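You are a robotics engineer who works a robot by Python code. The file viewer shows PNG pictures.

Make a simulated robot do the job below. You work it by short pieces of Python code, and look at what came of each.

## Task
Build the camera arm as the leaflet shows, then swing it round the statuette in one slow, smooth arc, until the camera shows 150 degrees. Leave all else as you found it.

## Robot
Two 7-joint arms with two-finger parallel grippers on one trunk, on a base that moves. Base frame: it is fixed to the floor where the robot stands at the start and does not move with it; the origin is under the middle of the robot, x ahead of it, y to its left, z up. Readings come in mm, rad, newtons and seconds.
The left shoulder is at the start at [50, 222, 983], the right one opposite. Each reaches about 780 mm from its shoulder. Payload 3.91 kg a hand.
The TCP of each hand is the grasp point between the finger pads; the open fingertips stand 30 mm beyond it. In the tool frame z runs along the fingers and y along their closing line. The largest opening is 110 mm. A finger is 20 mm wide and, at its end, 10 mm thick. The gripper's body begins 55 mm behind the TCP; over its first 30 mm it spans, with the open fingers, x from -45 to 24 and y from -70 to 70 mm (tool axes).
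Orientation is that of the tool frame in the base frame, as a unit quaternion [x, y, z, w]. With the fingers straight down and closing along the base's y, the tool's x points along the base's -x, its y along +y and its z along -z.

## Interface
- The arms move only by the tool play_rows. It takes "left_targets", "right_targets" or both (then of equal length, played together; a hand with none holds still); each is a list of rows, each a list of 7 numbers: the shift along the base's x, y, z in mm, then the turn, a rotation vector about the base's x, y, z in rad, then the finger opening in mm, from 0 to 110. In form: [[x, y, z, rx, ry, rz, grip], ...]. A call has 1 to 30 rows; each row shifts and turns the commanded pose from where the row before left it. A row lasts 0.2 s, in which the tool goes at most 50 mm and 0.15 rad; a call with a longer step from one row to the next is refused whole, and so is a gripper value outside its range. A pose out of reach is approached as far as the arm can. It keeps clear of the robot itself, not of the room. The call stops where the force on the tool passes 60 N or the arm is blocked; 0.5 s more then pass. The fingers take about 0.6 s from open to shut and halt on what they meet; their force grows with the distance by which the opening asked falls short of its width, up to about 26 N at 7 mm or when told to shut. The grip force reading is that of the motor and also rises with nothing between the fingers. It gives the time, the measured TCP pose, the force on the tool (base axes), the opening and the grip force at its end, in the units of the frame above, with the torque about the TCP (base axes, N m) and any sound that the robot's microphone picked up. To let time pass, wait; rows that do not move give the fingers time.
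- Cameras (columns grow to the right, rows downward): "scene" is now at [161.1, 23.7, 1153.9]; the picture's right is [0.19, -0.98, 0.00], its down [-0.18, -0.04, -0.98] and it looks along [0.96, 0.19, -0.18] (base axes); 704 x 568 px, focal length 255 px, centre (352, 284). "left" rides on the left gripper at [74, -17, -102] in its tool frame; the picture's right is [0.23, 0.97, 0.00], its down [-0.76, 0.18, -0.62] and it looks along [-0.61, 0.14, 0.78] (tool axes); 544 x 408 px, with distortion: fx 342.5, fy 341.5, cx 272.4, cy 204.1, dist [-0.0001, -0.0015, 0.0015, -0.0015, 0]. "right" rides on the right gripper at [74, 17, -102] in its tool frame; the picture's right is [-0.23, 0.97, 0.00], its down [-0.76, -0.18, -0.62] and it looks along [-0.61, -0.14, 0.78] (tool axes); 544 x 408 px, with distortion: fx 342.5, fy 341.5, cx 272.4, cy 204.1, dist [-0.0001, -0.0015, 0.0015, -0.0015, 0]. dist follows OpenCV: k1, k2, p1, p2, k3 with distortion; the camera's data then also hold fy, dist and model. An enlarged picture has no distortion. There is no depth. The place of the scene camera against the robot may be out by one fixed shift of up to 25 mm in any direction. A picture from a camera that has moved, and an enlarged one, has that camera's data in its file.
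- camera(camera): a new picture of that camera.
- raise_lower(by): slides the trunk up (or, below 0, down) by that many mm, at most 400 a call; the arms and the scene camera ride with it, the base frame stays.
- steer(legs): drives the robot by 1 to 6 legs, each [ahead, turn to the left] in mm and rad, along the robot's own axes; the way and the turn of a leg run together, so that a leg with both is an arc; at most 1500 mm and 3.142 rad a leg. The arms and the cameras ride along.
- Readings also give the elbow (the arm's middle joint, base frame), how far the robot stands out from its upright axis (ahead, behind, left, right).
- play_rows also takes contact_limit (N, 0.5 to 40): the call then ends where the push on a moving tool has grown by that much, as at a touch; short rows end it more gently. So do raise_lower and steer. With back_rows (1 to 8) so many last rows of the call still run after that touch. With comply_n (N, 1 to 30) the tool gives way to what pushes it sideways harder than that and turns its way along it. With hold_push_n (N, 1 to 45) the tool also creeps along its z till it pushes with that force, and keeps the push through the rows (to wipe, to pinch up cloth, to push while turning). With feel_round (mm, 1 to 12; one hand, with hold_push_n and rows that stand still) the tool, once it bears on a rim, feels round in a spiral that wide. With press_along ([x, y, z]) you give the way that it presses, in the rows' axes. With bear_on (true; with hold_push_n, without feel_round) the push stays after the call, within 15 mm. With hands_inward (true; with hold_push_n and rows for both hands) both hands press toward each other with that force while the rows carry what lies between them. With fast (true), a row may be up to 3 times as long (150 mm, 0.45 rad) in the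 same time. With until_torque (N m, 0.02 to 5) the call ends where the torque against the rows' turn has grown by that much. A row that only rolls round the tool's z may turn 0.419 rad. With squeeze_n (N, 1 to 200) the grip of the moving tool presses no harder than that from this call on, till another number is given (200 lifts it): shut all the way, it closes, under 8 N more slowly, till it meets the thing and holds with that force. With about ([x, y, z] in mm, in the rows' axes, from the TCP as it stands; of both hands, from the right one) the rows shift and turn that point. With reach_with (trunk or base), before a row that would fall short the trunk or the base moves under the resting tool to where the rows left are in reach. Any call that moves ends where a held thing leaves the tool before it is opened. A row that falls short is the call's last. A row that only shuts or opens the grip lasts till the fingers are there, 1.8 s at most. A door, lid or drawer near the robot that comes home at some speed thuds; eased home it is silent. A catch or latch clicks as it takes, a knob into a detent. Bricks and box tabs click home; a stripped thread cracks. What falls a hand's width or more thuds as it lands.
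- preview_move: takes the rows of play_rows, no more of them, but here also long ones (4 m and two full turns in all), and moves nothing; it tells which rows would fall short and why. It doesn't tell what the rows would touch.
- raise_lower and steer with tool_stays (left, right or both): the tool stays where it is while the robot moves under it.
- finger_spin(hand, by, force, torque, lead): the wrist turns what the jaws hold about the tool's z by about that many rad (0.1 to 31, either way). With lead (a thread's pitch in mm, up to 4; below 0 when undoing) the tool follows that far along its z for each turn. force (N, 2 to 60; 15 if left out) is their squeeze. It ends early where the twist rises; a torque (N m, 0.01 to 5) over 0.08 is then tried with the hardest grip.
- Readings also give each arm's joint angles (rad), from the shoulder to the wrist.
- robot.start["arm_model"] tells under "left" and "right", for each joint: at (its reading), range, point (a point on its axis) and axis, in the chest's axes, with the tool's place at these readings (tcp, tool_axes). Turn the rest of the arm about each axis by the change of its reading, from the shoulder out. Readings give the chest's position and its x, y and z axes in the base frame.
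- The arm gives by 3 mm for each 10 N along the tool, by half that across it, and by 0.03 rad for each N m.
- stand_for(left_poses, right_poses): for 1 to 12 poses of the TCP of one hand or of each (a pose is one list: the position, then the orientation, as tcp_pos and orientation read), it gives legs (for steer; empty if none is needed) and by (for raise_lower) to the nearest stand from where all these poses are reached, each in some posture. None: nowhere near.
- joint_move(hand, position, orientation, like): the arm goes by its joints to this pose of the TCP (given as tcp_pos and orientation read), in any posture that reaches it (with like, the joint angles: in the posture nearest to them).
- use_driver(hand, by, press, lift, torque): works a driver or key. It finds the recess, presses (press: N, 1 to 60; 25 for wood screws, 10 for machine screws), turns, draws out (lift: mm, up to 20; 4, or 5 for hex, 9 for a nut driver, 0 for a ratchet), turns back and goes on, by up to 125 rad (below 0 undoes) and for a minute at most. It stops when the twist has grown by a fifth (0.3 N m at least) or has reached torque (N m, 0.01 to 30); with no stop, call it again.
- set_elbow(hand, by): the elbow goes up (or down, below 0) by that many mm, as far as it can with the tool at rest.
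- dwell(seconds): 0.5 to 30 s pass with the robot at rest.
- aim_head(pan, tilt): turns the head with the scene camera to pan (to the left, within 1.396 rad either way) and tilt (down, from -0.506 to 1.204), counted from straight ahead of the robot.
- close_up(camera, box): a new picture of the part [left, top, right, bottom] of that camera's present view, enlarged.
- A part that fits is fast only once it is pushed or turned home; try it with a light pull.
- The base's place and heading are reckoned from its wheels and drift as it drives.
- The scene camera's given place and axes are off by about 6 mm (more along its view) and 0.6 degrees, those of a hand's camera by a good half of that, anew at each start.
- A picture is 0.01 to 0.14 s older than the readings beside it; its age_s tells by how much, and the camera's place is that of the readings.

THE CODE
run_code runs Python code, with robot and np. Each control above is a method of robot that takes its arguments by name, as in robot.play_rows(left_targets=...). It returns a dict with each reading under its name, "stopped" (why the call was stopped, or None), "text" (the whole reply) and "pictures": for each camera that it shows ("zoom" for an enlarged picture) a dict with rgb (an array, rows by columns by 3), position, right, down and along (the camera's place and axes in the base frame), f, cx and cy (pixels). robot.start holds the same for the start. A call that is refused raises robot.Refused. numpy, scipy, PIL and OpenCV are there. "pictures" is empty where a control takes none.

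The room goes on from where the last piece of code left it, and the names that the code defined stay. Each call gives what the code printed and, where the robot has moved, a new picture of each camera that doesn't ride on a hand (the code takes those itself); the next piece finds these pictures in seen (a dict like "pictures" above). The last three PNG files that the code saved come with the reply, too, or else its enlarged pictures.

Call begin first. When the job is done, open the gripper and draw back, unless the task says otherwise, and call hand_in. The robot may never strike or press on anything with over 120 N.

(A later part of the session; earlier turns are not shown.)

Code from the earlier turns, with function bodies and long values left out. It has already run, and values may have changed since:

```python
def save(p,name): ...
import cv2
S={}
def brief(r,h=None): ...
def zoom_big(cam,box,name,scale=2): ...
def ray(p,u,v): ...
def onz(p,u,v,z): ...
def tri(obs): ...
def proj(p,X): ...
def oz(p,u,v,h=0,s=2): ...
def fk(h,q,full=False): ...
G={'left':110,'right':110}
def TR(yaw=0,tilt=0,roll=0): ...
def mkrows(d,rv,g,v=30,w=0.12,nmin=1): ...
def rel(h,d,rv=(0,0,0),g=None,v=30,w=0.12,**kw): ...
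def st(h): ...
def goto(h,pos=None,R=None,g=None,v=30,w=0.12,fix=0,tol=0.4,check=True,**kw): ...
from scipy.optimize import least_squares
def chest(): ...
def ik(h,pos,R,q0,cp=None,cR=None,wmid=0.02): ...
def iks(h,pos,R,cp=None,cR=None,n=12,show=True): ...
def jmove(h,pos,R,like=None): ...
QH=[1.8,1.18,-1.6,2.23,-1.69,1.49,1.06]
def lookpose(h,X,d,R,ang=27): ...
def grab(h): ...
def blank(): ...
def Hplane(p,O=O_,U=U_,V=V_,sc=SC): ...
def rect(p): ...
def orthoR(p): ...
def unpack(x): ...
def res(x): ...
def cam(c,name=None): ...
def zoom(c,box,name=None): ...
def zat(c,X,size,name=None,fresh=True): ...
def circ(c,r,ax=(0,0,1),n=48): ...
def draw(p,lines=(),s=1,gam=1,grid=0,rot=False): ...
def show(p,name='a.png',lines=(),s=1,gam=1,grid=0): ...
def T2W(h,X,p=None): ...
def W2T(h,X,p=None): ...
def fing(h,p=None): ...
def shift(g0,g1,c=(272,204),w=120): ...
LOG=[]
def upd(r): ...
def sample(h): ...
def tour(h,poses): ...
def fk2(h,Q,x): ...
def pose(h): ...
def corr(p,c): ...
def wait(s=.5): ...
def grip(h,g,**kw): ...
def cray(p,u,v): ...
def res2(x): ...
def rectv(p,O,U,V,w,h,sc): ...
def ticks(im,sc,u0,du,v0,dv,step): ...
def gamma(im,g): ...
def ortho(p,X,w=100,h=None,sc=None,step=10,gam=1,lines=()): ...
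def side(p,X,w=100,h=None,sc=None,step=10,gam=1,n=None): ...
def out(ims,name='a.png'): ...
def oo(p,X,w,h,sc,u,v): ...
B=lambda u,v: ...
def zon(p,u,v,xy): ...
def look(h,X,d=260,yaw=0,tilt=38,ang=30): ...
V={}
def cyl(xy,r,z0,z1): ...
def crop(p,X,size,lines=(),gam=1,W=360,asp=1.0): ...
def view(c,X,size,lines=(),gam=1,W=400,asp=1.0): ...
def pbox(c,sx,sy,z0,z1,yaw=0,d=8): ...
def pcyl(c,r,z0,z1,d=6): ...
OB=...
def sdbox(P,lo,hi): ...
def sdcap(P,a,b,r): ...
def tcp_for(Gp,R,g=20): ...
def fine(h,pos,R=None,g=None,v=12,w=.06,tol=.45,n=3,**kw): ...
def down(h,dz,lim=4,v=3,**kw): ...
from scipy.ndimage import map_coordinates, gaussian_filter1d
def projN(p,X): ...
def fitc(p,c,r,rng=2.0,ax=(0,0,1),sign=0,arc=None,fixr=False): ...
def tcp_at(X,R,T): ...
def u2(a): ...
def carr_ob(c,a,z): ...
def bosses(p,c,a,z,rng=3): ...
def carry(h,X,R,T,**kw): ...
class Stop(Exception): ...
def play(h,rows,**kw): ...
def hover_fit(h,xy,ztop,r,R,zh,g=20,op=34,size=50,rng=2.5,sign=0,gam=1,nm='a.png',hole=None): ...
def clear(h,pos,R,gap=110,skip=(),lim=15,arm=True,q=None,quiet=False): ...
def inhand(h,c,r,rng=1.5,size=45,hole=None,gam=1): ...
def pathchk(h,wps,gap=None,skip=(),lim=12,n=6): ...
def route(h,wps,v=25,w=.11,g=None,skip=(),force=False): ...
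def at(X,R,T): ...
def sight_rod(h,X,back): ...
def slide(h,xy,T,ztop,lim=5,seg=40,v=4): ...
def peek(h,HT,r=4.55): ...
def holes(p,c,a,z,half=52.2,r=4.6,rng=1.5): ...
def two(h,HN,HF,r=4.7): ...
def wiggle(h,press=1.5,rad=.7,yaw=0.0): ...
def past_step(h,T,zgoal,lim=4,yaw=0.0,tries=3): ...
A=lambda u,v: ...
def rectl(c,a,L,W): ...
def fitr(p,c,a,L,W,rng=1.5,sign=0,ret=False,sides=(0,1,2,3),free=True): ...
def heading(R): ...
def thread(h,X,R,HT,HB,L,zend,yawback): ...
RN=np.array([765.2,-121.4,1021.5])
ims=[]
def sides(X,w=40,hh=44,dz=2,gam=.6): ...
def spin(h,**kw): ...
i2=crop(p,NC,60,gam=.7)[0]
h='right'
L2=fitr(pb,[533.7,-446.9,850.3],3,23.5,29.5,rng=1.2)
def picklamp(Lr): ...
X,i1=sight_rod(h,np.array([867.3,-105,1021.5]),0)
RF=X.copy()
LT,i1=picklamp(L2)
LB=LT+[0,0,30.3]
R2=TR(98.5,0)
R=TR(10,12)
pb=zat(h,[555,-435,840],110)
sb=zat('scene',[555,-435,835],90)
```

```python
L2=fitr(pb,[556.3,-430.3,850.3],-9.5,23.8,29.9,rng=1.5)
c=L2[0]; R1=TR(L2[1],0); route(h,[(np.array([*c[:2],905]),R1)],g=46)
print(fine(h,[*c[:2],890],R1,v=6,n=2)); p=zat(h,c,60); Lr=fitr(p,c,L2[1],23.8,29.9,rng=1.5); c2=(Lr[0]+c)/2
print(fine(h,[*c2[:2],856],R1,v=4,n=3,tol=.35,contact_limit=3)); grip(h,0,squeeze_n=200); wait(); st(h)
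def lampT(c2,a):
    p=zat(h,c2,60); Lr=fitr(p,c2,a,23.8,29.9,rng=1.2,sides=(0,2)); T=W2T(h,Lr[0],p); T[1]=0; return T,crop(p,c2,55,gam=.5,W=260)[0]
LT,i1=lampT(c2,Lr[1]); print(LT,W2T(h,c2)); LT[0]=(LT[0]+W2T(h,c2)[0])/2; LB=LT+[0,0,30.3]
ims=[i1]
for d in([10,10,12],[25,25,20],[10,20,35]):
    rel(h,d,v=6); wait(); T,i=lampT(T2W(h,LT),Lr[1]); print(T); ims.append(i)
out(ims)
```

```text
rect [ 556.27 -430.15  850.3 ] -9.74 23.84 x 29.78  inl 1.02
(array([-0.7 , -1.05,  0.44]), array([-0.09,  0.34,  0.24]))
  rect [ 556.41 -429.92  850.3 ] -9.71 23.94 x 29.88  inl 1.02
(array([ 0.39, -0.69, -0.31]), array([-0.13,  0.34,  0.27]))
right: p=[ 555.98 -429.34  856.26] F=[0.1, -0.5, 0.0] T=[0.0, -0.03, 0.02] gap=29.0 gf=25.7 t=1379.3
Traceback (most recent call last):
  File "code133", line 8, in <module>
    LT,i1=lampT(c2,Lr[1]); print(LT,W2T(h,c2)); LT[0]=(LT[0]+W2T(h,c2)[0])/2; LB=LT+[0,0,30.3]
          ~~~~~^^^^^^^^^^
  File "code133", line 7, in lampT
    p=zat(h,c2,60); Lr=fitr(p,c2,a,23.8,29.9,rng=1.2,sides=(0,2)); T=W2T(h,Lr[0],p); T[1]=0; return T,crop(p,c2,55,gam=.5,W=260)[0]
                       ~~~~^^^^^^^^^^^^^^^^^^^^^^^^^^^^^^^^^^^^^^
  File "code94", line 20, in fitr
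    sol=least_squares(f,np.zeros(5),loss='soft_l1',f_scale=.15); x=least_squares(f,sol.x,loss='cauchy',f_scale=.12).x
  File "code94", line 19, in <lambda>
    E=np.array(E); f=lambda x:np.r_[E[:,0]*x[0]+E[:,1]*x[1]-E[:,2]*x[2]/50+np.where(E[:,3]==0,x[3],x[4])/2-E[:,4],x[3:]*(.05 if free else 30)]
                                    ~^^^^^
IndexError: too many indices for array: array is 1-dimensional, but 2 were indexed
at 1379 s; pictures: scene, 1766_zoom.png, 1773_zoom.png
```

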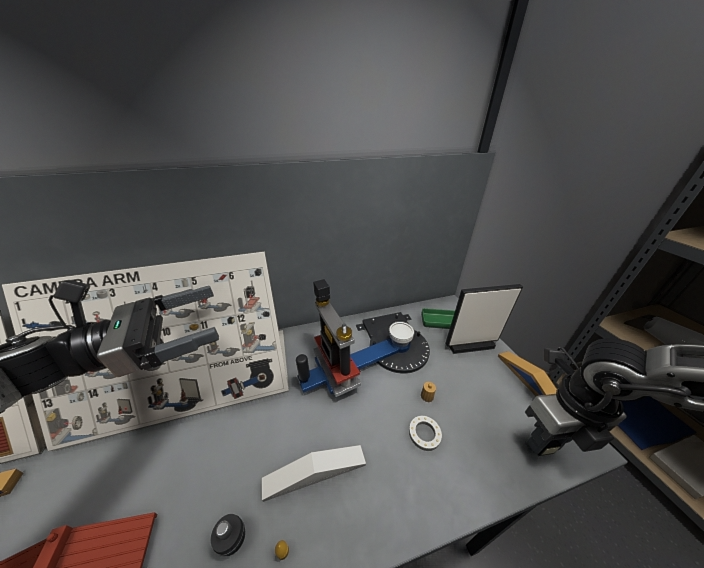

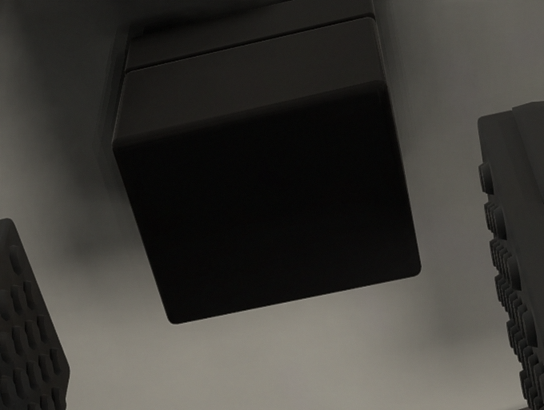

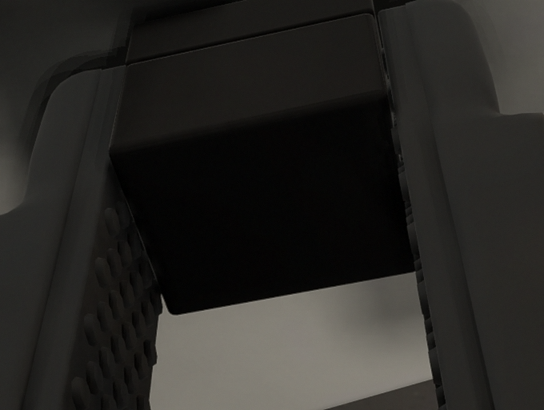

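```python
def fitr(p,c,a,L,W,rng=1.5,sign=0,sides=(0,1,2,3),free=True,quiet=False):
    img=np.log(cv2.GaussianBlur(p['rgb'].astype(np.float32),(0,0),1.0)+15); c=np.array(c,float)
    for rg in(rng,.8,.5):
        u=u2(a); v=u2(a+90); s=np.arange(-rg,rg+.01,.04); E=[]
        for k,(nn,tt,dn,dt) in enumerate(((u,v,L,W),(v,-u,W,L),(-u,-v,L,W),(-v,u,W,L))):
            if k not in sides: continue
            t=np.linspace(-.38,.38,30)*dt; X=c+nn*dn/2+t[:,None,None]*tt+s[None,:,None]*nn; uv=projN(p,X)
            gs=np.stack([gaussian_filter1d(map_coordinates(img[...,j],[uv[...,1],uv[...,0]],order=1,mode='nearest'),3,axis=1,order=1,mode='nearest') for j in range(3)])
            gm=np.sqrt((gs**2).sum(0)) if sign==0 else np.maximum(sign*gs.sum(0),0); i=gm.argmax(1)
            E+=[(nn@u,nn@v,ti,k%2,s[ii]) for ti,ii in zip(t,i) if 0<ii<len(s)-1]
        E=np.array(E); f=lambda x:np.r_[E[:,0]*x[0]+E[:,1]*x[1]-E[:,2]*x[2]/50+np.where(E[:,3]==0,x[3],x[4])/2-E[:,4],x[3:]*(.05 if free else 30),x[:3]*.03]
        sol=least_squares(f,np.zeros(5),loss='soft_l1',f_scale=.15); x=least_squares(f,sol.x,loss='cauchy',f_scale=.12).x
        c=c+x[0]*u+x[1]*v; a+=np.degrees(x[2]/50); L+=x[3]; W+=x[4]
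    if not quiet: print('  rect',c,'%.2f %.2f x %.2f  inl %.2f'%(a,L,W,(abs(f(x)[:len(E)])<.15).sum()/(30*len(sides))))
    return c,a,L,W
LT=W2T(h,c2); LT[1]=0; LB=LT+[0,0,30.3]; print(LT)
def held(h,T,size=55,gam=.5): 
    p=zat(h,T2W(h,T),size*1.3); return crop(p,T2W(h,T,p),size,[T2W(h,[T],p)],gam=gam,W=220)[0]
ims=[held(h,LT)]
for d in([10,10,12],[25,25,20],[10,20,35]):
    rel(h,d,v=6); wait(); st(h); ims.append(held(h,LT))
out(ims)
```

```text
[0.44 0.   5.96]
right: p=[ 564.97 -420.04  868.59] F=[0.2, 0.1, 0.3] T=[0.04, -0.01, 0.01] gap=29.0 gf=25.7 t=1381.0
right: p=[ 589.84 -394.04  889.71] F=[-0.6, 0.1, -0.1] T=[0.02, 0.0, 0.0] gap=29.0 gf=26.1 t=1383.2
right: p=[ 600.89 -373.82  924.16] F=[0.0, -0.6, -0.4] T=[0.02, 0.01, 0.0] gap=29.0 gf=26.1 t=1385.6
at 1386 s; pictures: scene, a.png
```

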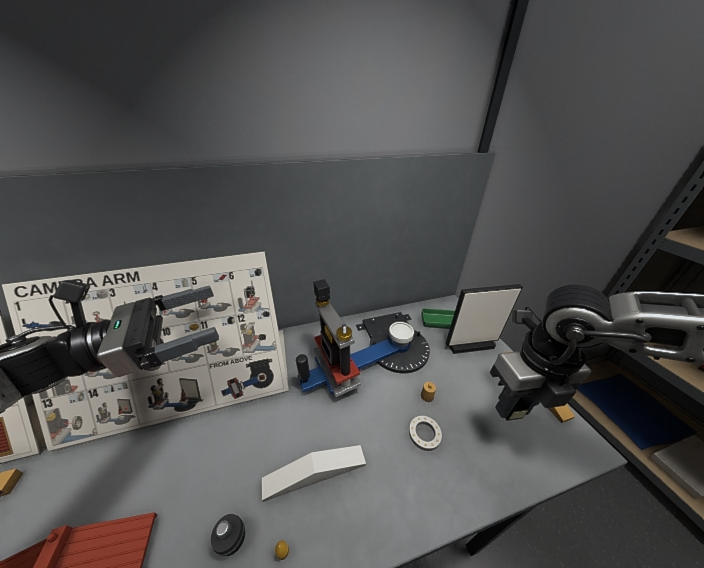

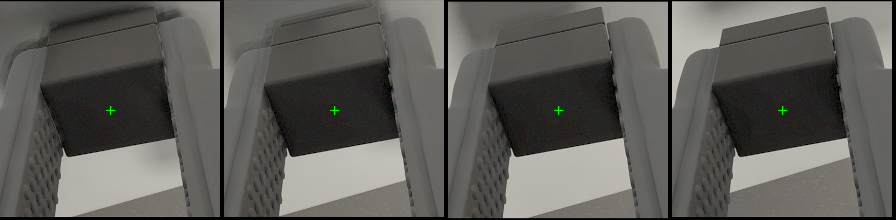

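```python
R2=TR(98.5,0)
route(h,[at([660,-330,950],TR(30,0),LB),at([720,-230,1060],TR(80,0),LB),at(RN+[0,0,30]-25*u2(98.5),R2,LB)],v=12,w=.07)
fine(h,tcp_at(RN+[0,0,8]-25*u2(98.5),R2,LB),R2,n=1)
X,i2=sight_rod(h,np.array([764.7,-121.5,1021.5]),0); RN=X.copy()
print(fine(h,tcp_at(RN+[0,0,5],R2,LB),R2,v=6,n=4,tol=.35)); wait(); print(T2W(h,LB)); out([i2,held(h,LT)]+sides(RN,w=56,hh=60,dz=8,gam=.5))
```

```text
rod (array([ 764.66, -122.63, 1021.5 ]), np.float64(2.968198393053313), 0.9)
(array([ 0.44, -0.36,  0.41]), array([ 0.09,  0.02, -0.26]))
[ 764.19 -122.28 1026.07]
at 1398 s; pictures: scene, a.png
```

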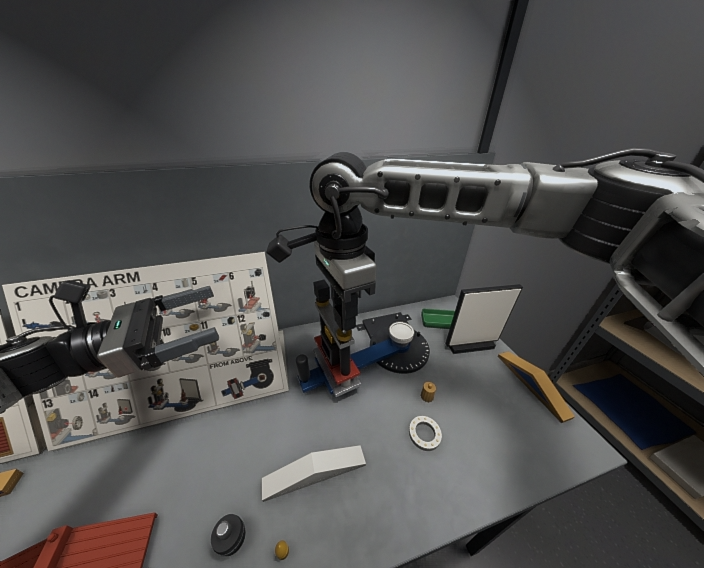

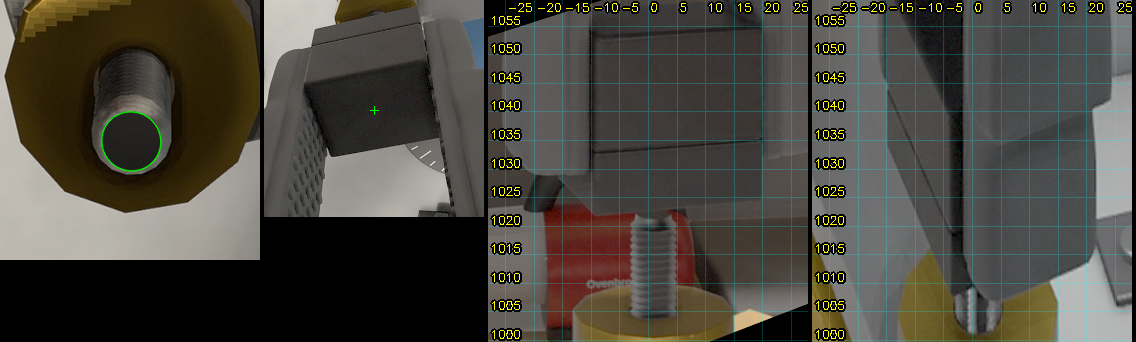

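```python
r=down(h,20,lim=5,v=.8); wait(); st(h); print(T2W(h,LB))
if T2W(h,LB)[2]<1014:
    grip(h,44); rel(h,[0,0,25],v=6); rel(h,[0,0,45]); OB['lampN']=pbox(RN,30,24,1012,1043,8.5)
    R=TR(98,70); route(h,[(np.array([790,-230,1120]),TR(90,30)),(lookpose(h,[819,-134,925],270,R,20),R)],g=110); wait(); print(S['right_joint angles'],pose(h)[0])
    pf=zat(h,[819,-134,945],220); pl=zat('left',[813,-94,925],130); out([draw(pf,gam=.6),draw(pl,gam=.6)])
```

```text
>> heard: snap
STOP right stopped in row 21 (right hand): the force on the tool changed by as much as was asked; the commanded pose now lies on the row's line, as far along as 
  went down 13.4 of 20.0 [-0.1, 0.1, 0.4] [0.03, 0.03, 0.0]
right: p=[ 765.38 -122.28 1048.88] F=[0.2, -0.4, 0.1] T=[-0.01, 0.01, 0.03] gap=29.0 gf=25.4 t=1403.7
[ 765.3  -121.73 1012.63]
  path {} right hand would fall short: row 2 (row 2: the arm is stretched; short by 6.0 mm and 0.035 rad; the last pose is in reach with the trunk moved by -50.0 mm; with reach_with the robot looks for a place from which the rows are in reach)
Traceback (most recent call last):
  File "code136", line 5, in <module>
    R=TR(98,70); route(h,[(np.array([790,-230,1120]),TR(90,30)),(lookpose(h,[819,-134,925],270,R,20),R)],g=110); wait(); print(S['right_joint angles'],pose(h)[0])
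                 ~~~~~^^^^^^^^^^^^^^^^^^^^^^^^^^^^^^^^^^^^^^^^^^^^^^^^^^^^^^^^^^^^^^^^^^^^^^^^^^^^^^^^^^^^^^^^^
  File "code69", line 15, in route
    if not pathchk(h,wps,skip=skip,gap=max(S[h+'_finger_gap'],G[h])) and not force: raise RuntimeError('path refused')
                                                                                    ^^^^^^^^^^^^^^^^^^^^^^^^^^^^^^^^^^
RuntimeError: path refused
at 1406 s; pictures: scene
```

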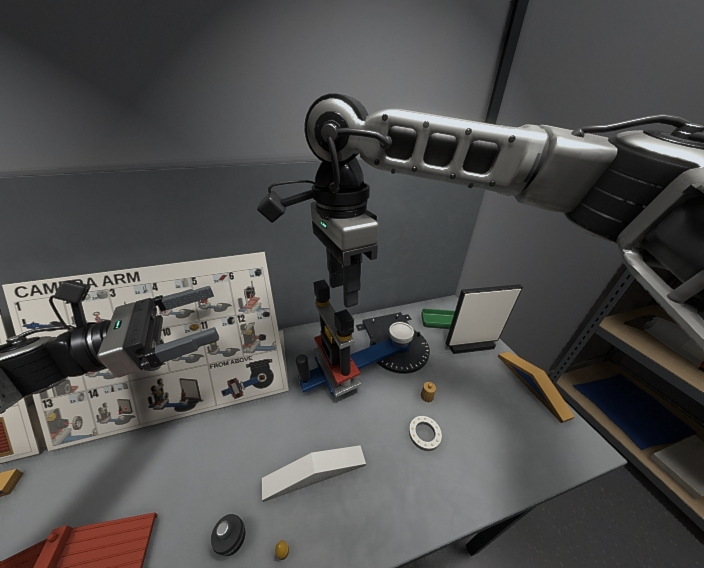

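```python
R=TR(85,42); route(h,[(np.array([790,-230,1120]),TR(85,30)),(np.array([815,-260,1040]),R)],g=110); wait(); print(S['right_joint angles'],S['right_elbow'])
pf=zat(h,[819,-134,925],120); pl=zat('left',[813,-94,925],130); V['front']=pf
route(h,[(np.array([760,-280,1120]),TR(50,20))])
R=TR(-75,70); pos=lookpose('left',[598,97.5,845],280,R,22); print(pos); 
route('left',[(np.array([740,200,1080]),TR(-75,70)),(np.array([640,260,1000]),TR(-85,75))]); wait(); print(S['left_joint angles'])
ps=zat('left',[598,97.5,845],90); print(ps['position'])
out([draw(pf,gam=.6),draw(pl,gam=.6)],'a.png'); out([side(ps,[598,97.5,845],60,80,6,step=5,gam=.5)],'b.png')
```

```text
[1.368, 1.012, -1.363, 1.368, -1.002, 1.299, -1.229] [525.1, -463.1, 1180.3]
[584.   234.06 926.12]
  goto err left [ 0.96 -1.39 -2.93] [-0.    0.29 -0.08]
[1.0, 1.51, -1.552, 1.841, -0.209, 1.035, -2.028]
[ 646.31  347.19 1101.96]
at 1415 s; pictures: scene, a.png, b.png
```

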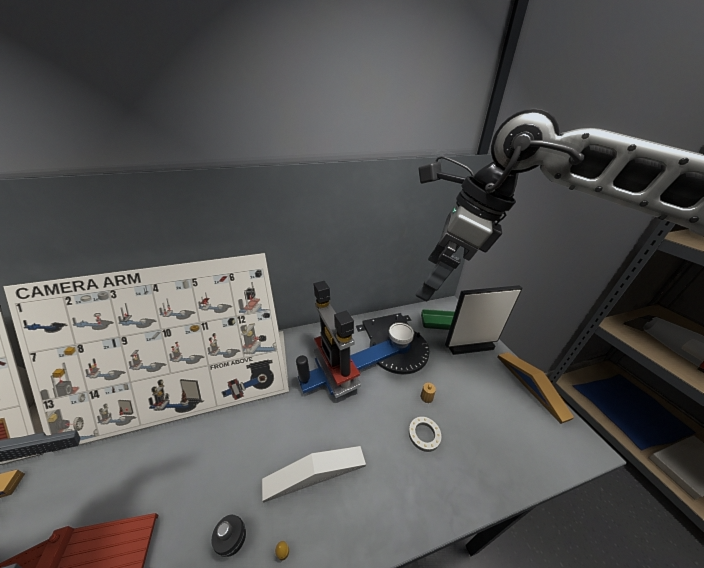

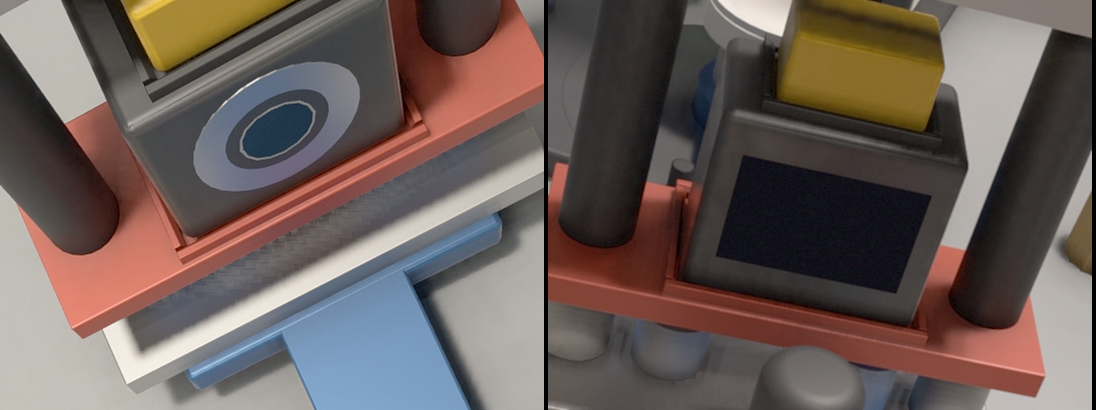

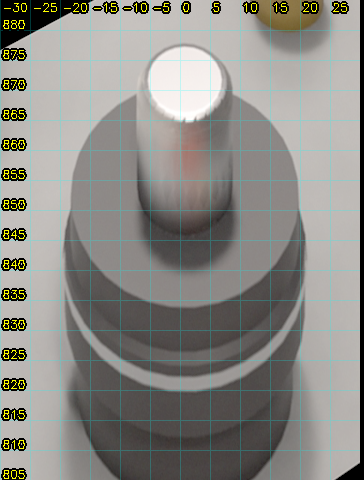

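```python
h='left'; R1=TR(-90,0); LC=np.array([598,97.5,852.5]); clear(h,[*LC[:2],860],R1,54,skip=['lens'])
route(h,[(np.array([620,160,1000]),TR(-90,30)),(np.array([600,125,945]),TR(-90,25))],g=56); wait()
p=zat(h,LC,70); f1=fitc(p,LC,18.8,rng=2.5); f2=fitc(p,[*LC[:2],871],6,rng=2); print(f1,f2,p['position']); i1=crop(p,LC,55,[circ(f1[0],f1[1]),circ(f2[0],f2[1])],gam=.5,W=300)[0]
assert f1[2]>.4
c=f1[0]; route(h,[(np.array([*c[:2],915]),R1)]); print(fine(h,[*c[:2],905],R1,n=2)); print(fine(h,[*c[:2],859],R1,v=4,n=3,tol=.4,contact_limit=3))
grip(h,0,squeeze_n=200); wait(); st(h); del OB['lens']; zg=pose(h)[0][2]
p=zat(h,LC,70); f1=fitc(p,c,18.8,rng=2); f2=fitc(p,[*c[:2],871],6,rng=2); print(f1,f2,W2T(h,f1[0],p),W2T(h,f2[0],p)); LS=W2T(h,c); LS[1]=0
ims=[i1,held(h,LS,70)]
for d in([4,0,12],[15,0,20],[25,0,30]):
    rel(h,d,v=6); wait(); ims.append(held(h,LS,70))
st(h); print(S['left_mean force']); out(ims)
```

```text
clear left [598.  98. 860.] [(10, 'table', 'f-')]  q=[ 1.17  0.62 -1.79  2.11 -2.09  1.38  0.02] ikerr=0.00
(array([597.13,  95.49, 852.5 ]), np.float64(19.082319912537383), 0.775) (array([598.22,  96.08, 871.  ]), np.float64(7.526204795900847), 0.48333333333333334) [ 614.98  102.34 1072.43]
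(array([-0.71,  0.06,  0.59]), array([-0.1 , -0.29,  0.29]))
(array([-0.11,  0.08, -0.06]), array([-0.11, -0.  , -0.08]))
left: p=[597.38  95.52 859.18] F=[0.2, -0.3, 0.0] T=[0.03, 0.02, -0.01] gap=38.0 gf=26.2 t=1427.3
(array([597.28,  96.71, 852.5 ]), np.float64(19.202783731289053), 0.775) (array([597.33,  97.09, 871.  ]), np.float64(6.309734767750189), 0.6166666666666667) [-1.19  0.11  6.48] [ -1.47   0.08 -12.02]
left: p=[641.72  95.56 919.72] F=[0.0, 0.0, -2.0] T=[0.01, 0.0, 0.01] gap=38.0 gf=26.4 t=1432.9
[-0.14, -0.23, -0.85]
at 1433 s; pictures: scene, a.png
```

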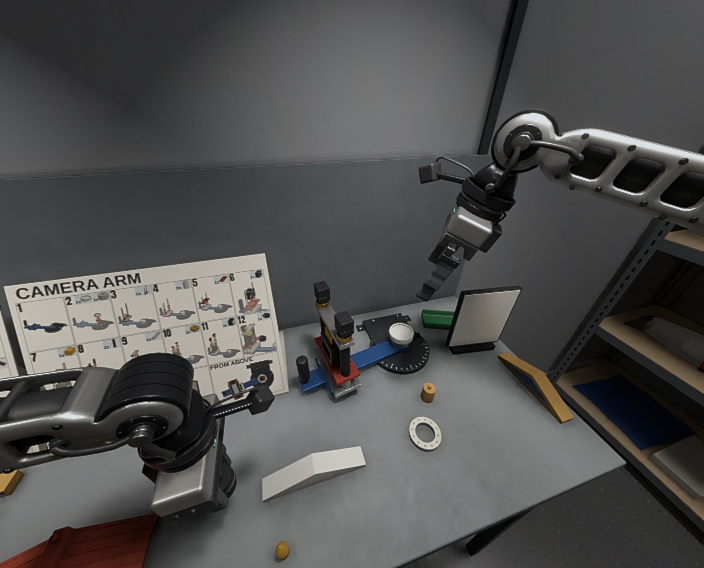

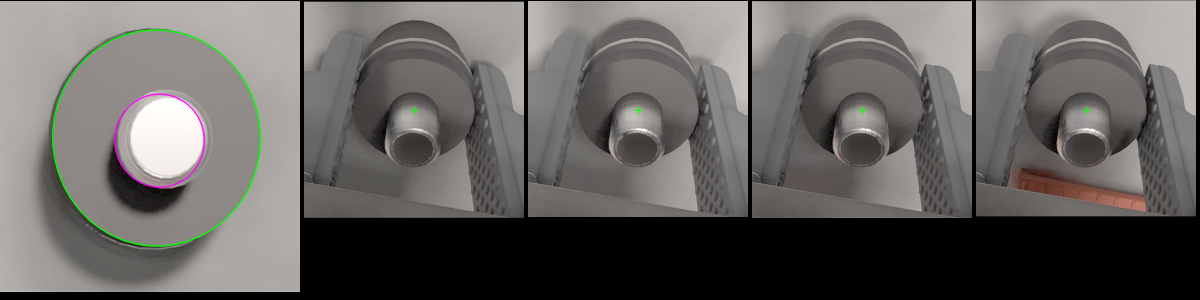

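```python
LS=np.array([-.5,0,6.6]); HO=np.array([705,110,945.]); Rp=TR(-90,90,90)
route(h,[at([690,110,935],TR(-90,45),LS),at(HO,TR(-90,90),LS),at(HO,Rp,LS)],v=12,w=.08); print(fine(h,tcp_at(HO,Rp,LS),Rp,n=3)); print(S['left_joint angles']); i0=held(h,LS,70)
h='right'; R1=TR(90,40); gp=HO+[0,-17,0]
clear(h,tcp_for(gp,R1,20),R1,52)
route(h,[(np.array([680,-150,1130]),TR(70,25)),(np.array([680,0,1110]),TR(85,35)),(tcp_for(gp+[0,-5,70],R1,20),R1)],g=52); upd(robot.aim_head(pan=0.4,tilt=0.8)); wait(); print(S['right_joint angles'],S['right_elbow'])
p=zat(h,gp,100); ax=[0,1,0]
def lensl(Sc,ax):
    ax=np.array(ax,float); return [circ(Sc,18.8,ax),circ(Sc+18.5*ax,7.8,ax),circ(Sc-32.5*ax,17.5,ax),circ(Sc-20.5*ax,20,ax)]
Sc=T2W('left',LS); axl=pose('left')[1].apply([0,0,-1]); print(Sc,axl)
out([i0,crop(p,gp,80,lensl(Sc,axl),gam=.55)[0],view('scene',gp,110,lensl(Sc,axl),gam=.55)[0]])
```

```text
path {'roof': (11, 'flange')} 
(array([ 0.72, -0.28,  1.09]), array([-0.05, -0.17, -0.06]))
[0.169, 0.051, 0.222, 1.515, -1.532, 1.792, -3.014]
clear right [705.  80. 960.] []  q=[ 1.43  0.38 -1.78  1.73 -1.55  0.66 -0.3 ] ikerr=0.00
  goto err right [ 0.22 -2.01  3.56] [0.24 0.08 0.21]
  goto err right [-0.18 -2.62 -5.47] [ 0.07 -0.18  0.04]
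  goto err right [-0.88  5.22  1.42] [-0.18 -0.04 -0.12]
[1.4, 0.438, -1.522, 1.805, -1.553, 0.902, -0.269] [627.7, -330.0, 1174.3]
[703.55 109.58 945.28] [-0.  1.  0.]
at 1454 s; pictures: scene, a.png
```

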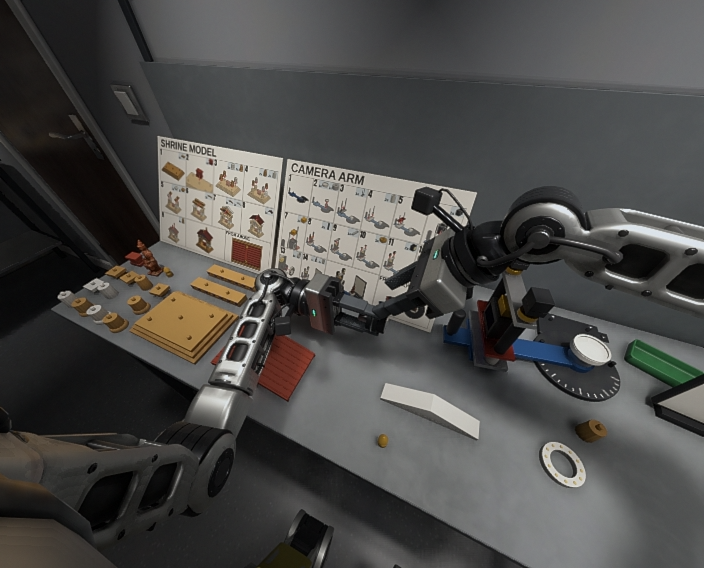

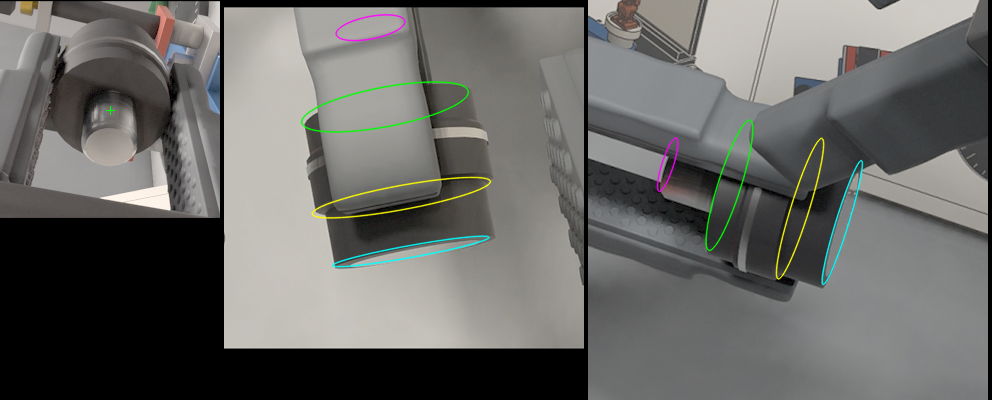

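```python
print(S['left_elbow'])
Sc=T2W('left',LS)+[.7,0,0]; gp=Sc+[0,-18,0]
print(fine(h,tcp_for(gp+[0,0,25],R1,20),R1,v=6,n=2)); print(fine(h,tcp_for(gp,R1,20),R1,v=3,n=3,contact_limit=3)); wait(); st(h)
grip(h,0,squeeze_n=200); wait(); st(h); st('left')
Sc=T2W('left',LS); axl=pose('left')[1].apply([0,0,-1]); RS=W2T(h,Sc); RA=pose(h)[1].inv().apply(axl); print(RS,RA)
assert 36<S['right_finger_gap']<41
grip('left',54); wait(); st(h)
rel('left',[0,60,0],v=6,contact_limit=5); wait(); st(h); print(S['left_joint angles'],S['left_elbow'])
RS[1]=0; p=zat(h,gp,90); L=lambda p:lensl(T2W(h,RS,p),p['tool'][h][1].apply(RA)); q=zat('scene',gp,110)
out([crop(p,gp+[0,10,0],75,L(p),gam=.55,W=450)[0],crop(q,gp+[0,10,0],75,L(q),gam=.55,W=450)[0]])
```

```text
[422.3, 237.4, 928.0]
(array([-0.96, -1.15, -0.46]), array([-0.13, -0.1 , -0.06]))
(array([ 0.82, -0.09, -0.64]), array([0.33, 0.04, 0.39]))
right: p=[703.86  78.2  961.13] F=[0.0, -0.6, 0.3] T=[0.0, 0.0, -0.02] gap=52.3 gf=0.1 t=1461.4
right: p=[704.06  78.01 960.62] F=[0.6, -0.1, 0.9] T=[-0.03, 0.02, 0.02] gap=38.2 gf=26.5 t=1462.8
left: p=[703.05 116.18 945.24] F=[-0.7, 0.1, 0.0] T=[0.01, 0.06, 0.01] gap=38.0 gf=25.8 t=1462.8
[14.49 -0.77 32.  ] [ 0.77 -0.01  0.64]
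right: p=[703.62  78.6  960.61] F=[0.5, 1.0, 1.0] T=[-0.01, -0.02, 0.04] gap=38.2 gf=26.0 t=1463.9
right: p=[703.44  78.78 960.93] F=[0.2, -0.1, -0.2] T=[0.0, 0.0, -0.04] gap=38.2 gf=26.2 t=1467.5
[0.204, 0.11, 0.351, 1.447, -1.496, 1.929, -3.014] [430.1, 261.2, 935.3]
at 1468 s; pictures: scene, a.png
```

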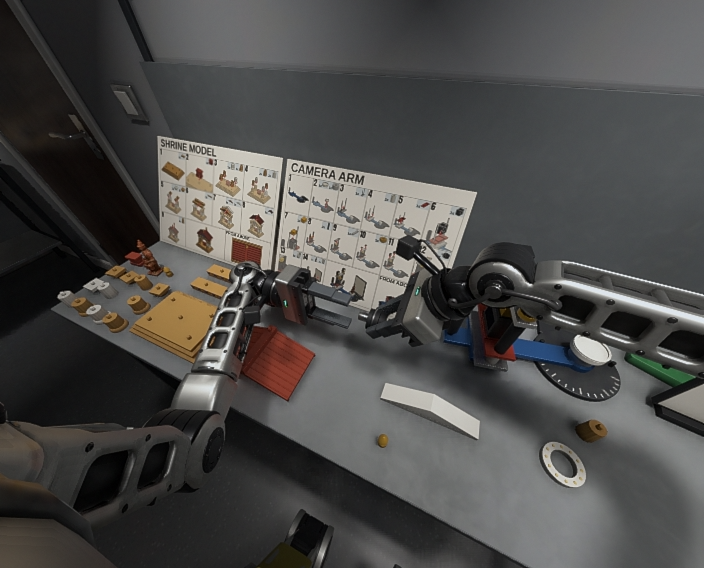

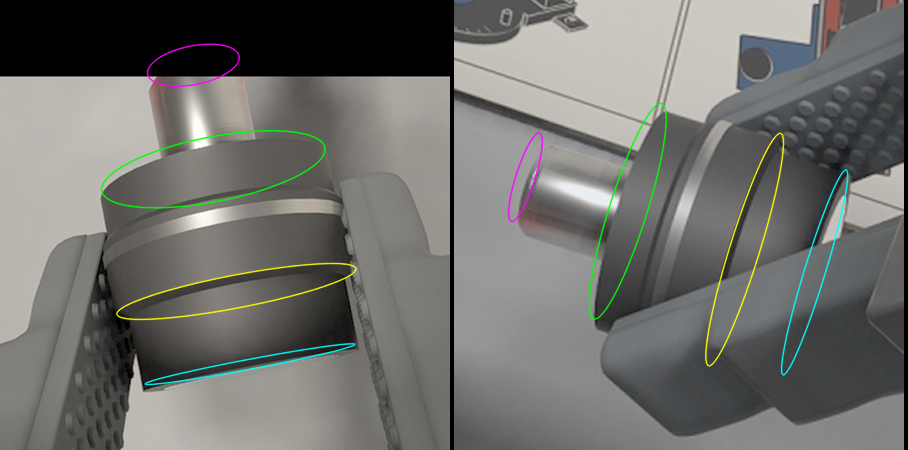

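```python
RA=np.array([RA[0],0.01,RA[2]]); RA/=np.linalg.norm(RA); RS[1]=.5
axw=pose(h)[1].apply(RA); tip=T2W(h,RS)+18.5*axw; pl=zat('left',tip,70); ft=fitc(pl,tip,6.3,ax=axw,rng=2); fs=fitc(pl,T2W(h,RS),19,ax=axw,rng=2); print(tip,ft,T2W(h,RS),fs,axw)
pr=zat(h,tip,50)
out([crop(pl,tip,60,[circ(ft[0],ft[1],axw),circ(fs[0],fs[1],axw)],gam=.55)[0],crop(pr,tip-8*axw,45,lensl(T2W(h,RS,pr),axw)+[circ(tip,6.3,axw)],gam=.55)[0]])
route('left',[(np.array([720,200,1010]),TR(-90,80,45)),(np.array([740,260,1060]),TR(-80,65,0)),(np.array([720,420,1130]),TR(-20,30))],v=20,w=.1); print(S['left_joint angles'],S['left_elbow'])
```

```text
[704.39 128.87 945.62] (array([703.6 , 128.89, 944.37]), np.float64(7.195273437816115), 0.575) [704.11 110.37 945.57] (array([703.66, 110.38, 944.52]), np.float64(19.129472800918347), 0.75) [0.02 1.   0.  ]
[0.257, 1.255, 0.251, 1.922, -1.691, 1.63, -0.033] [392.7, 507.3, 1140.4]
at 1475 s; pictures: scene, a.png
```

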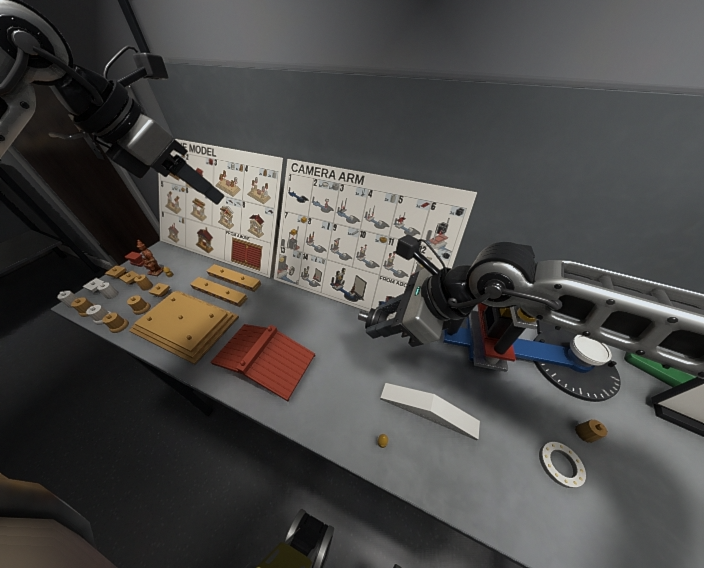

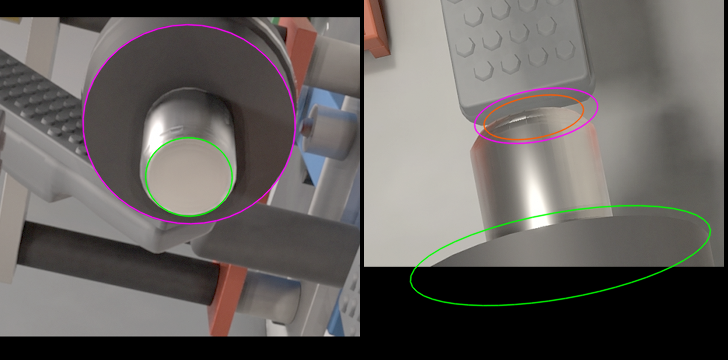

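```python
Rr=pose(h)[1]; RS=RS+Rr.inv().apply([-.2,-.9,-1.1]); RA=Rr.inv().apply([0.005,1,0]); RT=RS+18.5*RA
ah=u2(98.7); R2=TR(98.7,40); BO=np.array([816.4,-114,922.4])-20*ah
route(h,[at([670,0,1000],TR(90,40),RT),at([680,-190,1000],TR(90,40),RT),at(BO-60*ah+[0,0,35],R2,RT)],v=15,w=.08)
fine(h,tcp_at(BO-45*ah+[0,0,0],R2,RT),R2,n=2,v=8); print(S['right_joint angles'],S['right_elbow']); upd(robot.aim_head(pan=-0.35,tilt=0.8)); wait()
p=zat(h,BO,80); ims=[]; obs=[]
for q in(p,V['front']):
    f1=fitc(q,BO,20.3,ax=ah,rng=2.5); f2=fitc(q,f1[0],8.4,ax=ah,rng=1); print(f1,f2,q['position']); obs.append((q,*proj(q,f1[0]))); ims.append(crop(q,BO,60,[circ(f1[0],f1[1],ah),circ(f2[0],f2[1],ah)],gam=.6)[0])
print(tri(obs)); out(ims)
```

```text
goto err right [-1.34  0.07  2.75] [ 0.47  0.16 -0.09]
[1.241, 0.731, -1.435, 1.009, -1.019, 1.337, -1.607] [575.8, -408.0, 1146.0]
(array([ 819.5 , -133.76,  923.34]), np.float64(21.647061987693295), 0.425) (array([ 818.96, -133.84,  923.73]), np.float64(7.843158770376997), 0.375) [ 851.47 -232.61 1057.92]
(array([ 818.98, -133.84,  921.64]), np.float64(20.429625503417167), 0.6166666666666667) (array([ 819.11, -133.82,  921.3 ]), np.float64(8.374565657133802), 0.7083333333333334) [ 829.37 -272.92 1159.96]
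(array([ 819.36, -134.59,  923.77]), [0.51, 0.51])
at 1487 s; pictures: scene, a.png
```

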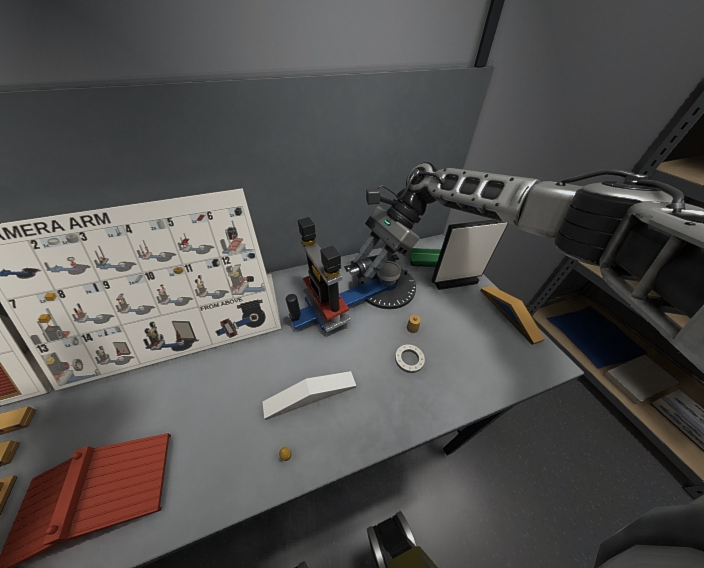

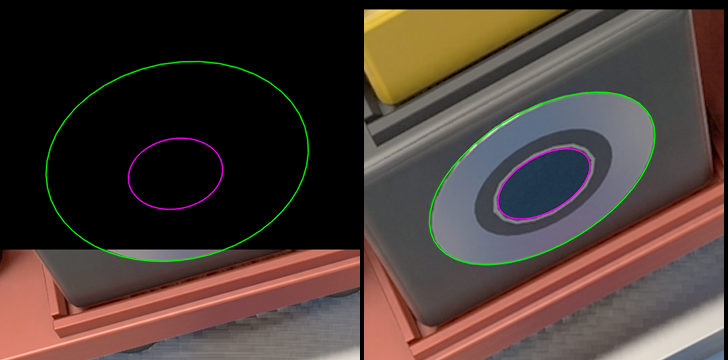

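```python
BO=np.array([819.1,-133.8,921.9]); print(fine(h,tcp_at(BO-9*ah,R2,RT),R2,n=4,v=4,tol=.35,contact_limit=3)); wait()
p=zat(h,BO-5*ah,80); f1=fitc(p,BO,20.4,ax=ah,rng=2,arc=(20,160),fixr=True); f2=fitc(p,BO,8.4,ax=ah,rng=1); print(f1,f2,T2W(h,RT,p)); axw=p['tool'][h][1].apply(RA)
q=zat('scene',BO-12*ah,70)
out([crop(p,BO-8*ah,55,[circ(BO,20.4,ah),circ(BO,8.4,ah),circ(T2W(h,RT,p),6.3,axw),circ(T2W(h,RS,p),19,axw)],gam=.6,W=480)[0],crop(q,BO-8*ah,55,[circ(BO,20.4,ah),circ(BO,8.4,ah),circ(T2W(h,RT,q),6.3,axw),circ(T2W(h,RS,q),19,axw)],gam=.6,W=480)[0]])
```

```text
(array([0.55, 0.59, 1.3 ]), array([-0.42,  0.16,  0.45]))
(array([ 819.26, -133.78,  920.68]), 20.4, 0.7222222222222222) (array([ 818.83, -133.84,  920.41]), np.float64(8.938787557602375), 0.75) [ 820.26 -143.07  920.83]
at 1493 s; pictures: scene, a.png
```

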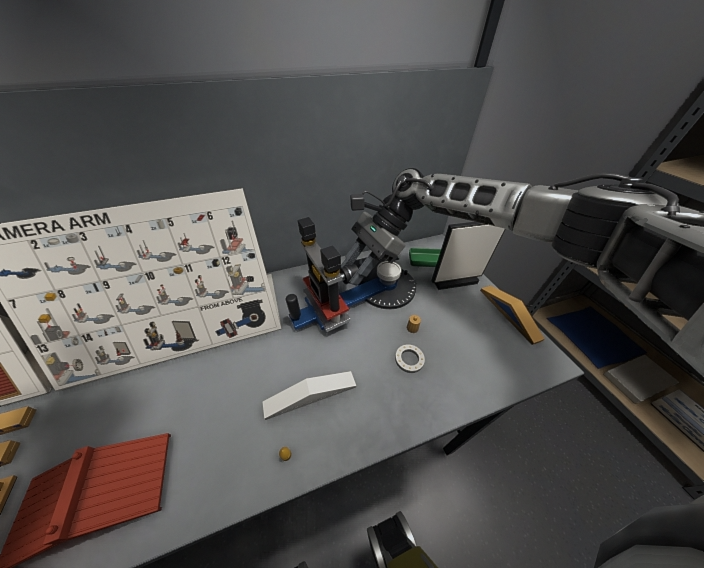

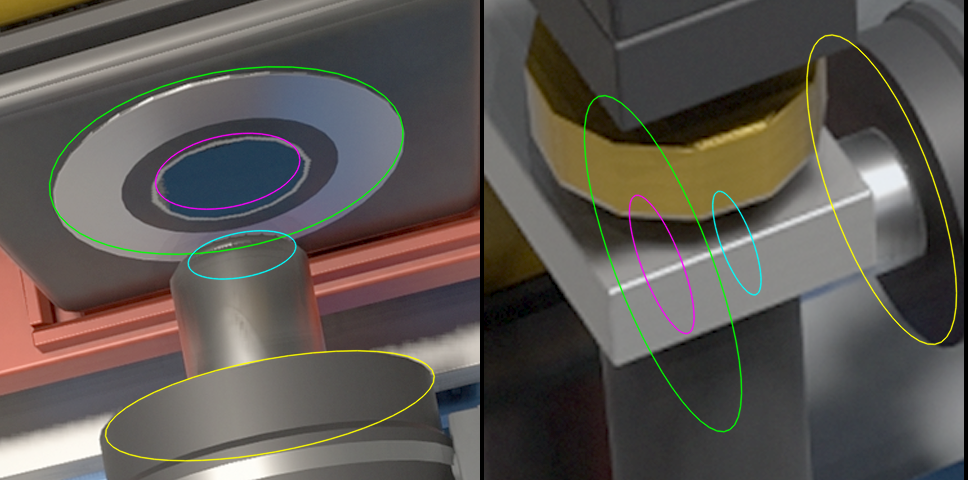

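```python
rel(h,[.3,0,1.0]); wait(); print(T2W(h,RT))
r=rel(h,15*ah,v=.7,contact_limit=3.5); wait(); st(h); print(T2W(h,RT),(T2W(h,RT)-BO)@ah)
if not r['stopped']:
    r=rel(h,16*ah,v=.7,contact_limit=5); wait(); st(h); print(T2W(h,RT),(T2W(h,RT)-BO)@ah)
p=zat(h,BO-5*ah,80); out(crop(p,BO-8*ah,65,[circ(BO,20.4,ah)],gam=.6,W=420)[0])
```

```text
[ 820.83 -141.49  922.  ]
right: p=[ 825.1  -176.64  938.75] F=[0.9, 0.9, -2.6] T=[-0.14, -0.05, -0.05] gap=37.9 gf=25.9 t=1498.8
[ 818.38 -127.77  922.73] 6.068834808412325
  >> heard: snap
STOP right stopped in row 22 (right hand): the force on the tool changed by as much as was asked; the commanded pose now lies on the row's line, as far along as 
right: p=[ 822.61 -164.82  937.62] F=[1.3, -1.0, -2.8] T=[-0.18, 0.03, 0.02] gap=37.9 gf=26.1 t=1504.2
[ 815.84 -116.03  921.37] 18.057246435774374
at 1504 s; pictures: scene, a.png
```

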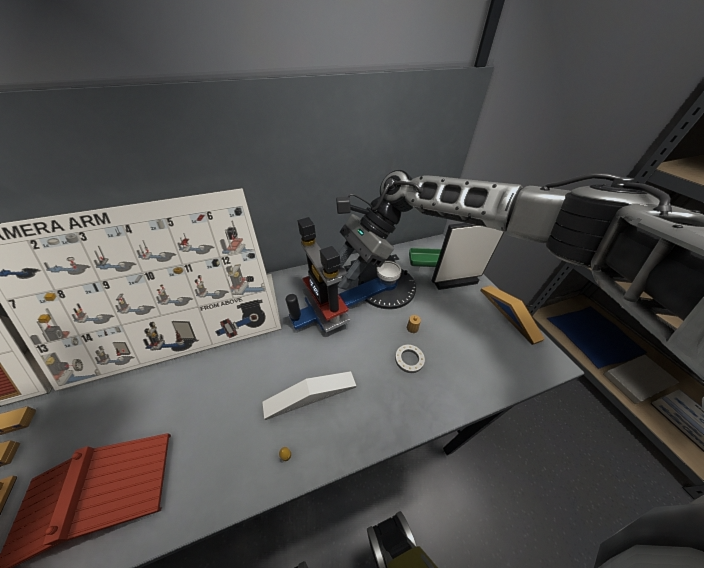

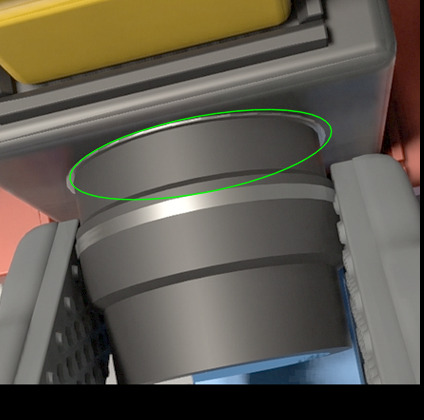

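```python
grip(h,52); wait(); rel(h,-12*ah+[0,0,45],v=6,contact_limit=4); wait()
LF=BO-32.5*ah; p=zat(h,LF,80); i1=crop(p,LF+8*ah,70,lensl(BO,ah),gam=.6,W=400)[0]
OB['lens']=np.vstack([circ(BO-s*ah,20,ah,16) for s in np.arange(0,33,4)])
rel(h,-50*ah+[0,0,40]); wait(); p=zat(h,LF,80); f=fitc(p,LF,17.5,ax=ah,rng=1.5); print(f,LF); i2=crop(p,LF+8*ah,70,lensl(BO,ah),gam=.6,W=400)[0]; V['lensf']=p
jmove('left',[720,400,1140],TR(-20,30),QH)
R=TR(-81,70); route('left',[(np.array([780,250,1090]),TR(-65,55)),(lookpose('left',[813,-94,925],290,R,22),R)],g=110); wait(); print(pose('left')[0])
DP=np.array([813.4,-94,921]); pl=zat('left',DP,80); out([i1,i2,side(pl,DP,56,44,7,step=100,n=u2(-81.4))])
```

```text
(array([ 824.04, -165.92,  922.73]), np.float64(15.969966014799093), 0.475) [ 824.02 -165.93  921.9 ]
left [720.3, 401.2, 1139.1] [0.602, 1.616, -0.325, 1.965, -1.452, 1.285, 0.04] [363.5, 519.2, 1231.2]
[ 812.67   52.63 1014.3 ]
at 1517 s; pictures: scene, a.png
```

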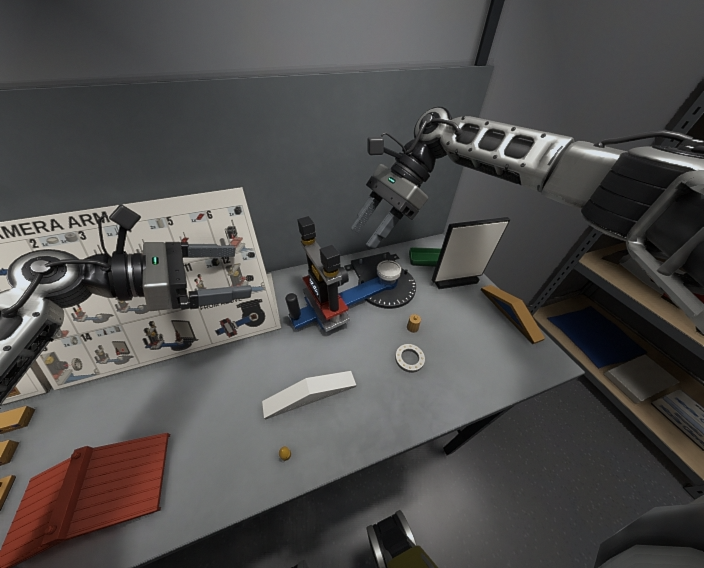

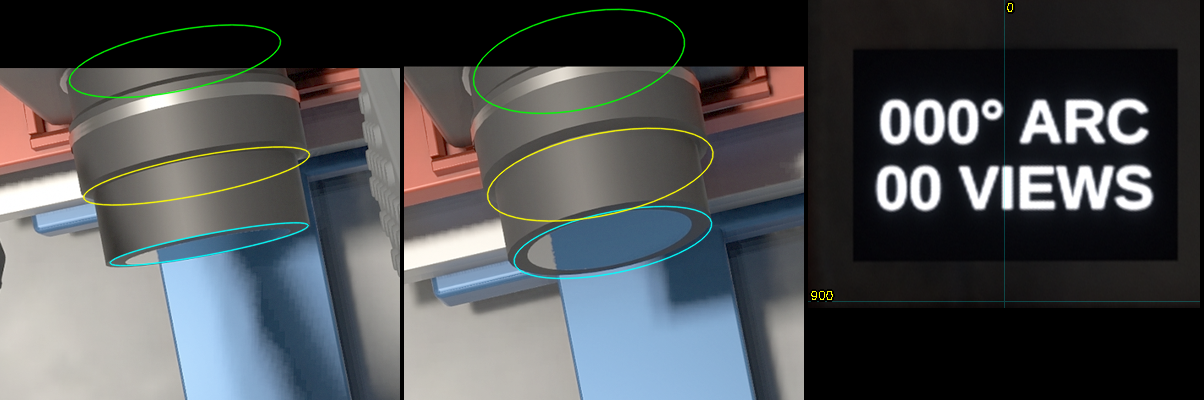

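```python
R=TR(60,25); route(h,[(np.array([760,-260,1040]),TR(80,30)),(lookpose(h,[640,-240,831],215,R,27),R)],g=80); wait(); print(S['right_joint angles'])
pa=zat(h,[640,-240,831],90)
for z in(829,831,833):
    f1=fitc(pa,[640,-240,z],29,rng=2); f2=fitc(pa,f1[0],18,rng=1.2); g1=fitc(V['mid'],[640,-240,z],29,rng=2); print(f1,f2,g1)
print(pa['position'],V['mid']['position']); f1=fitc(pa,[640,-240,831],29,rng=2); f2=fitc(pa,f1[0],18,rng=1.2)
q=zat('scene',f1[0],90); RC=f1[0]
out([crop(pa,RC,70,[circ(f1[0],f1[1]),circ(f2[0],f2[1])])[0],crop(q,RC,70,cyl(RC,29,820,831))[0]])
R1=TR(-85,-40); tc=np.r_[RC[:2],822]-R1.apply([10,0,30]); clear(h,tc,R1,72,skip=['ring'],q=[1.2,1.3,-1.4,1.9,-1,1.3,1.5],lim=25)
```

```text
goto err right [0.41 1.42 4.34] [-0.19 -0.19  0.17]
[1.127, 1.445, -1.602, 2.197, -1.763, 0.808, -0.309]
(array([ 639.21, -240.37,  829.  ]), np.float64(29.55623590005058), 1.0) (array([ 639.2 , -240.36,  829.  ]), np.float64(18.550081015776332), 1.0) (array([ 639.49, -238.91,  829.  ]), np.float64(29.436020320320516), 0.975)
(array([ 639.5 , -240.47,  831.  ]), np.float64(29.267782309988508), 1.0) (array([ 639.5 , -240.47,  831.  ]), np.float64(18.366395878024143), 1.0) (array([ 639.57, -239.35,  831.  ]), np.float64(29.27623025859903), 0.975)
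(array([ 639.79, -240.57,  833.  ]), np.float64(28.9787735058638), 1.0) (array([ 639.78, -240.56,  833.  ]), np.float64(18.187717441952326), 1.0) (array([ 639.64, -239.79,  833.  ]), np.float64(29.11357116248185), 0.975)
[ 668.94 -250.69 1033.72] [ 653.29 -319.43 1194.86]
clear right [ 641. -252.  851.] [(-2, 'column', 'F-'), (2, 'table', 'f-')]  q=[ 0.66  1.24 -1.24  1.78 -1.18  0.91  1.62] ikerr=0.00
at 1520 s; pictures: scene, a.png
```

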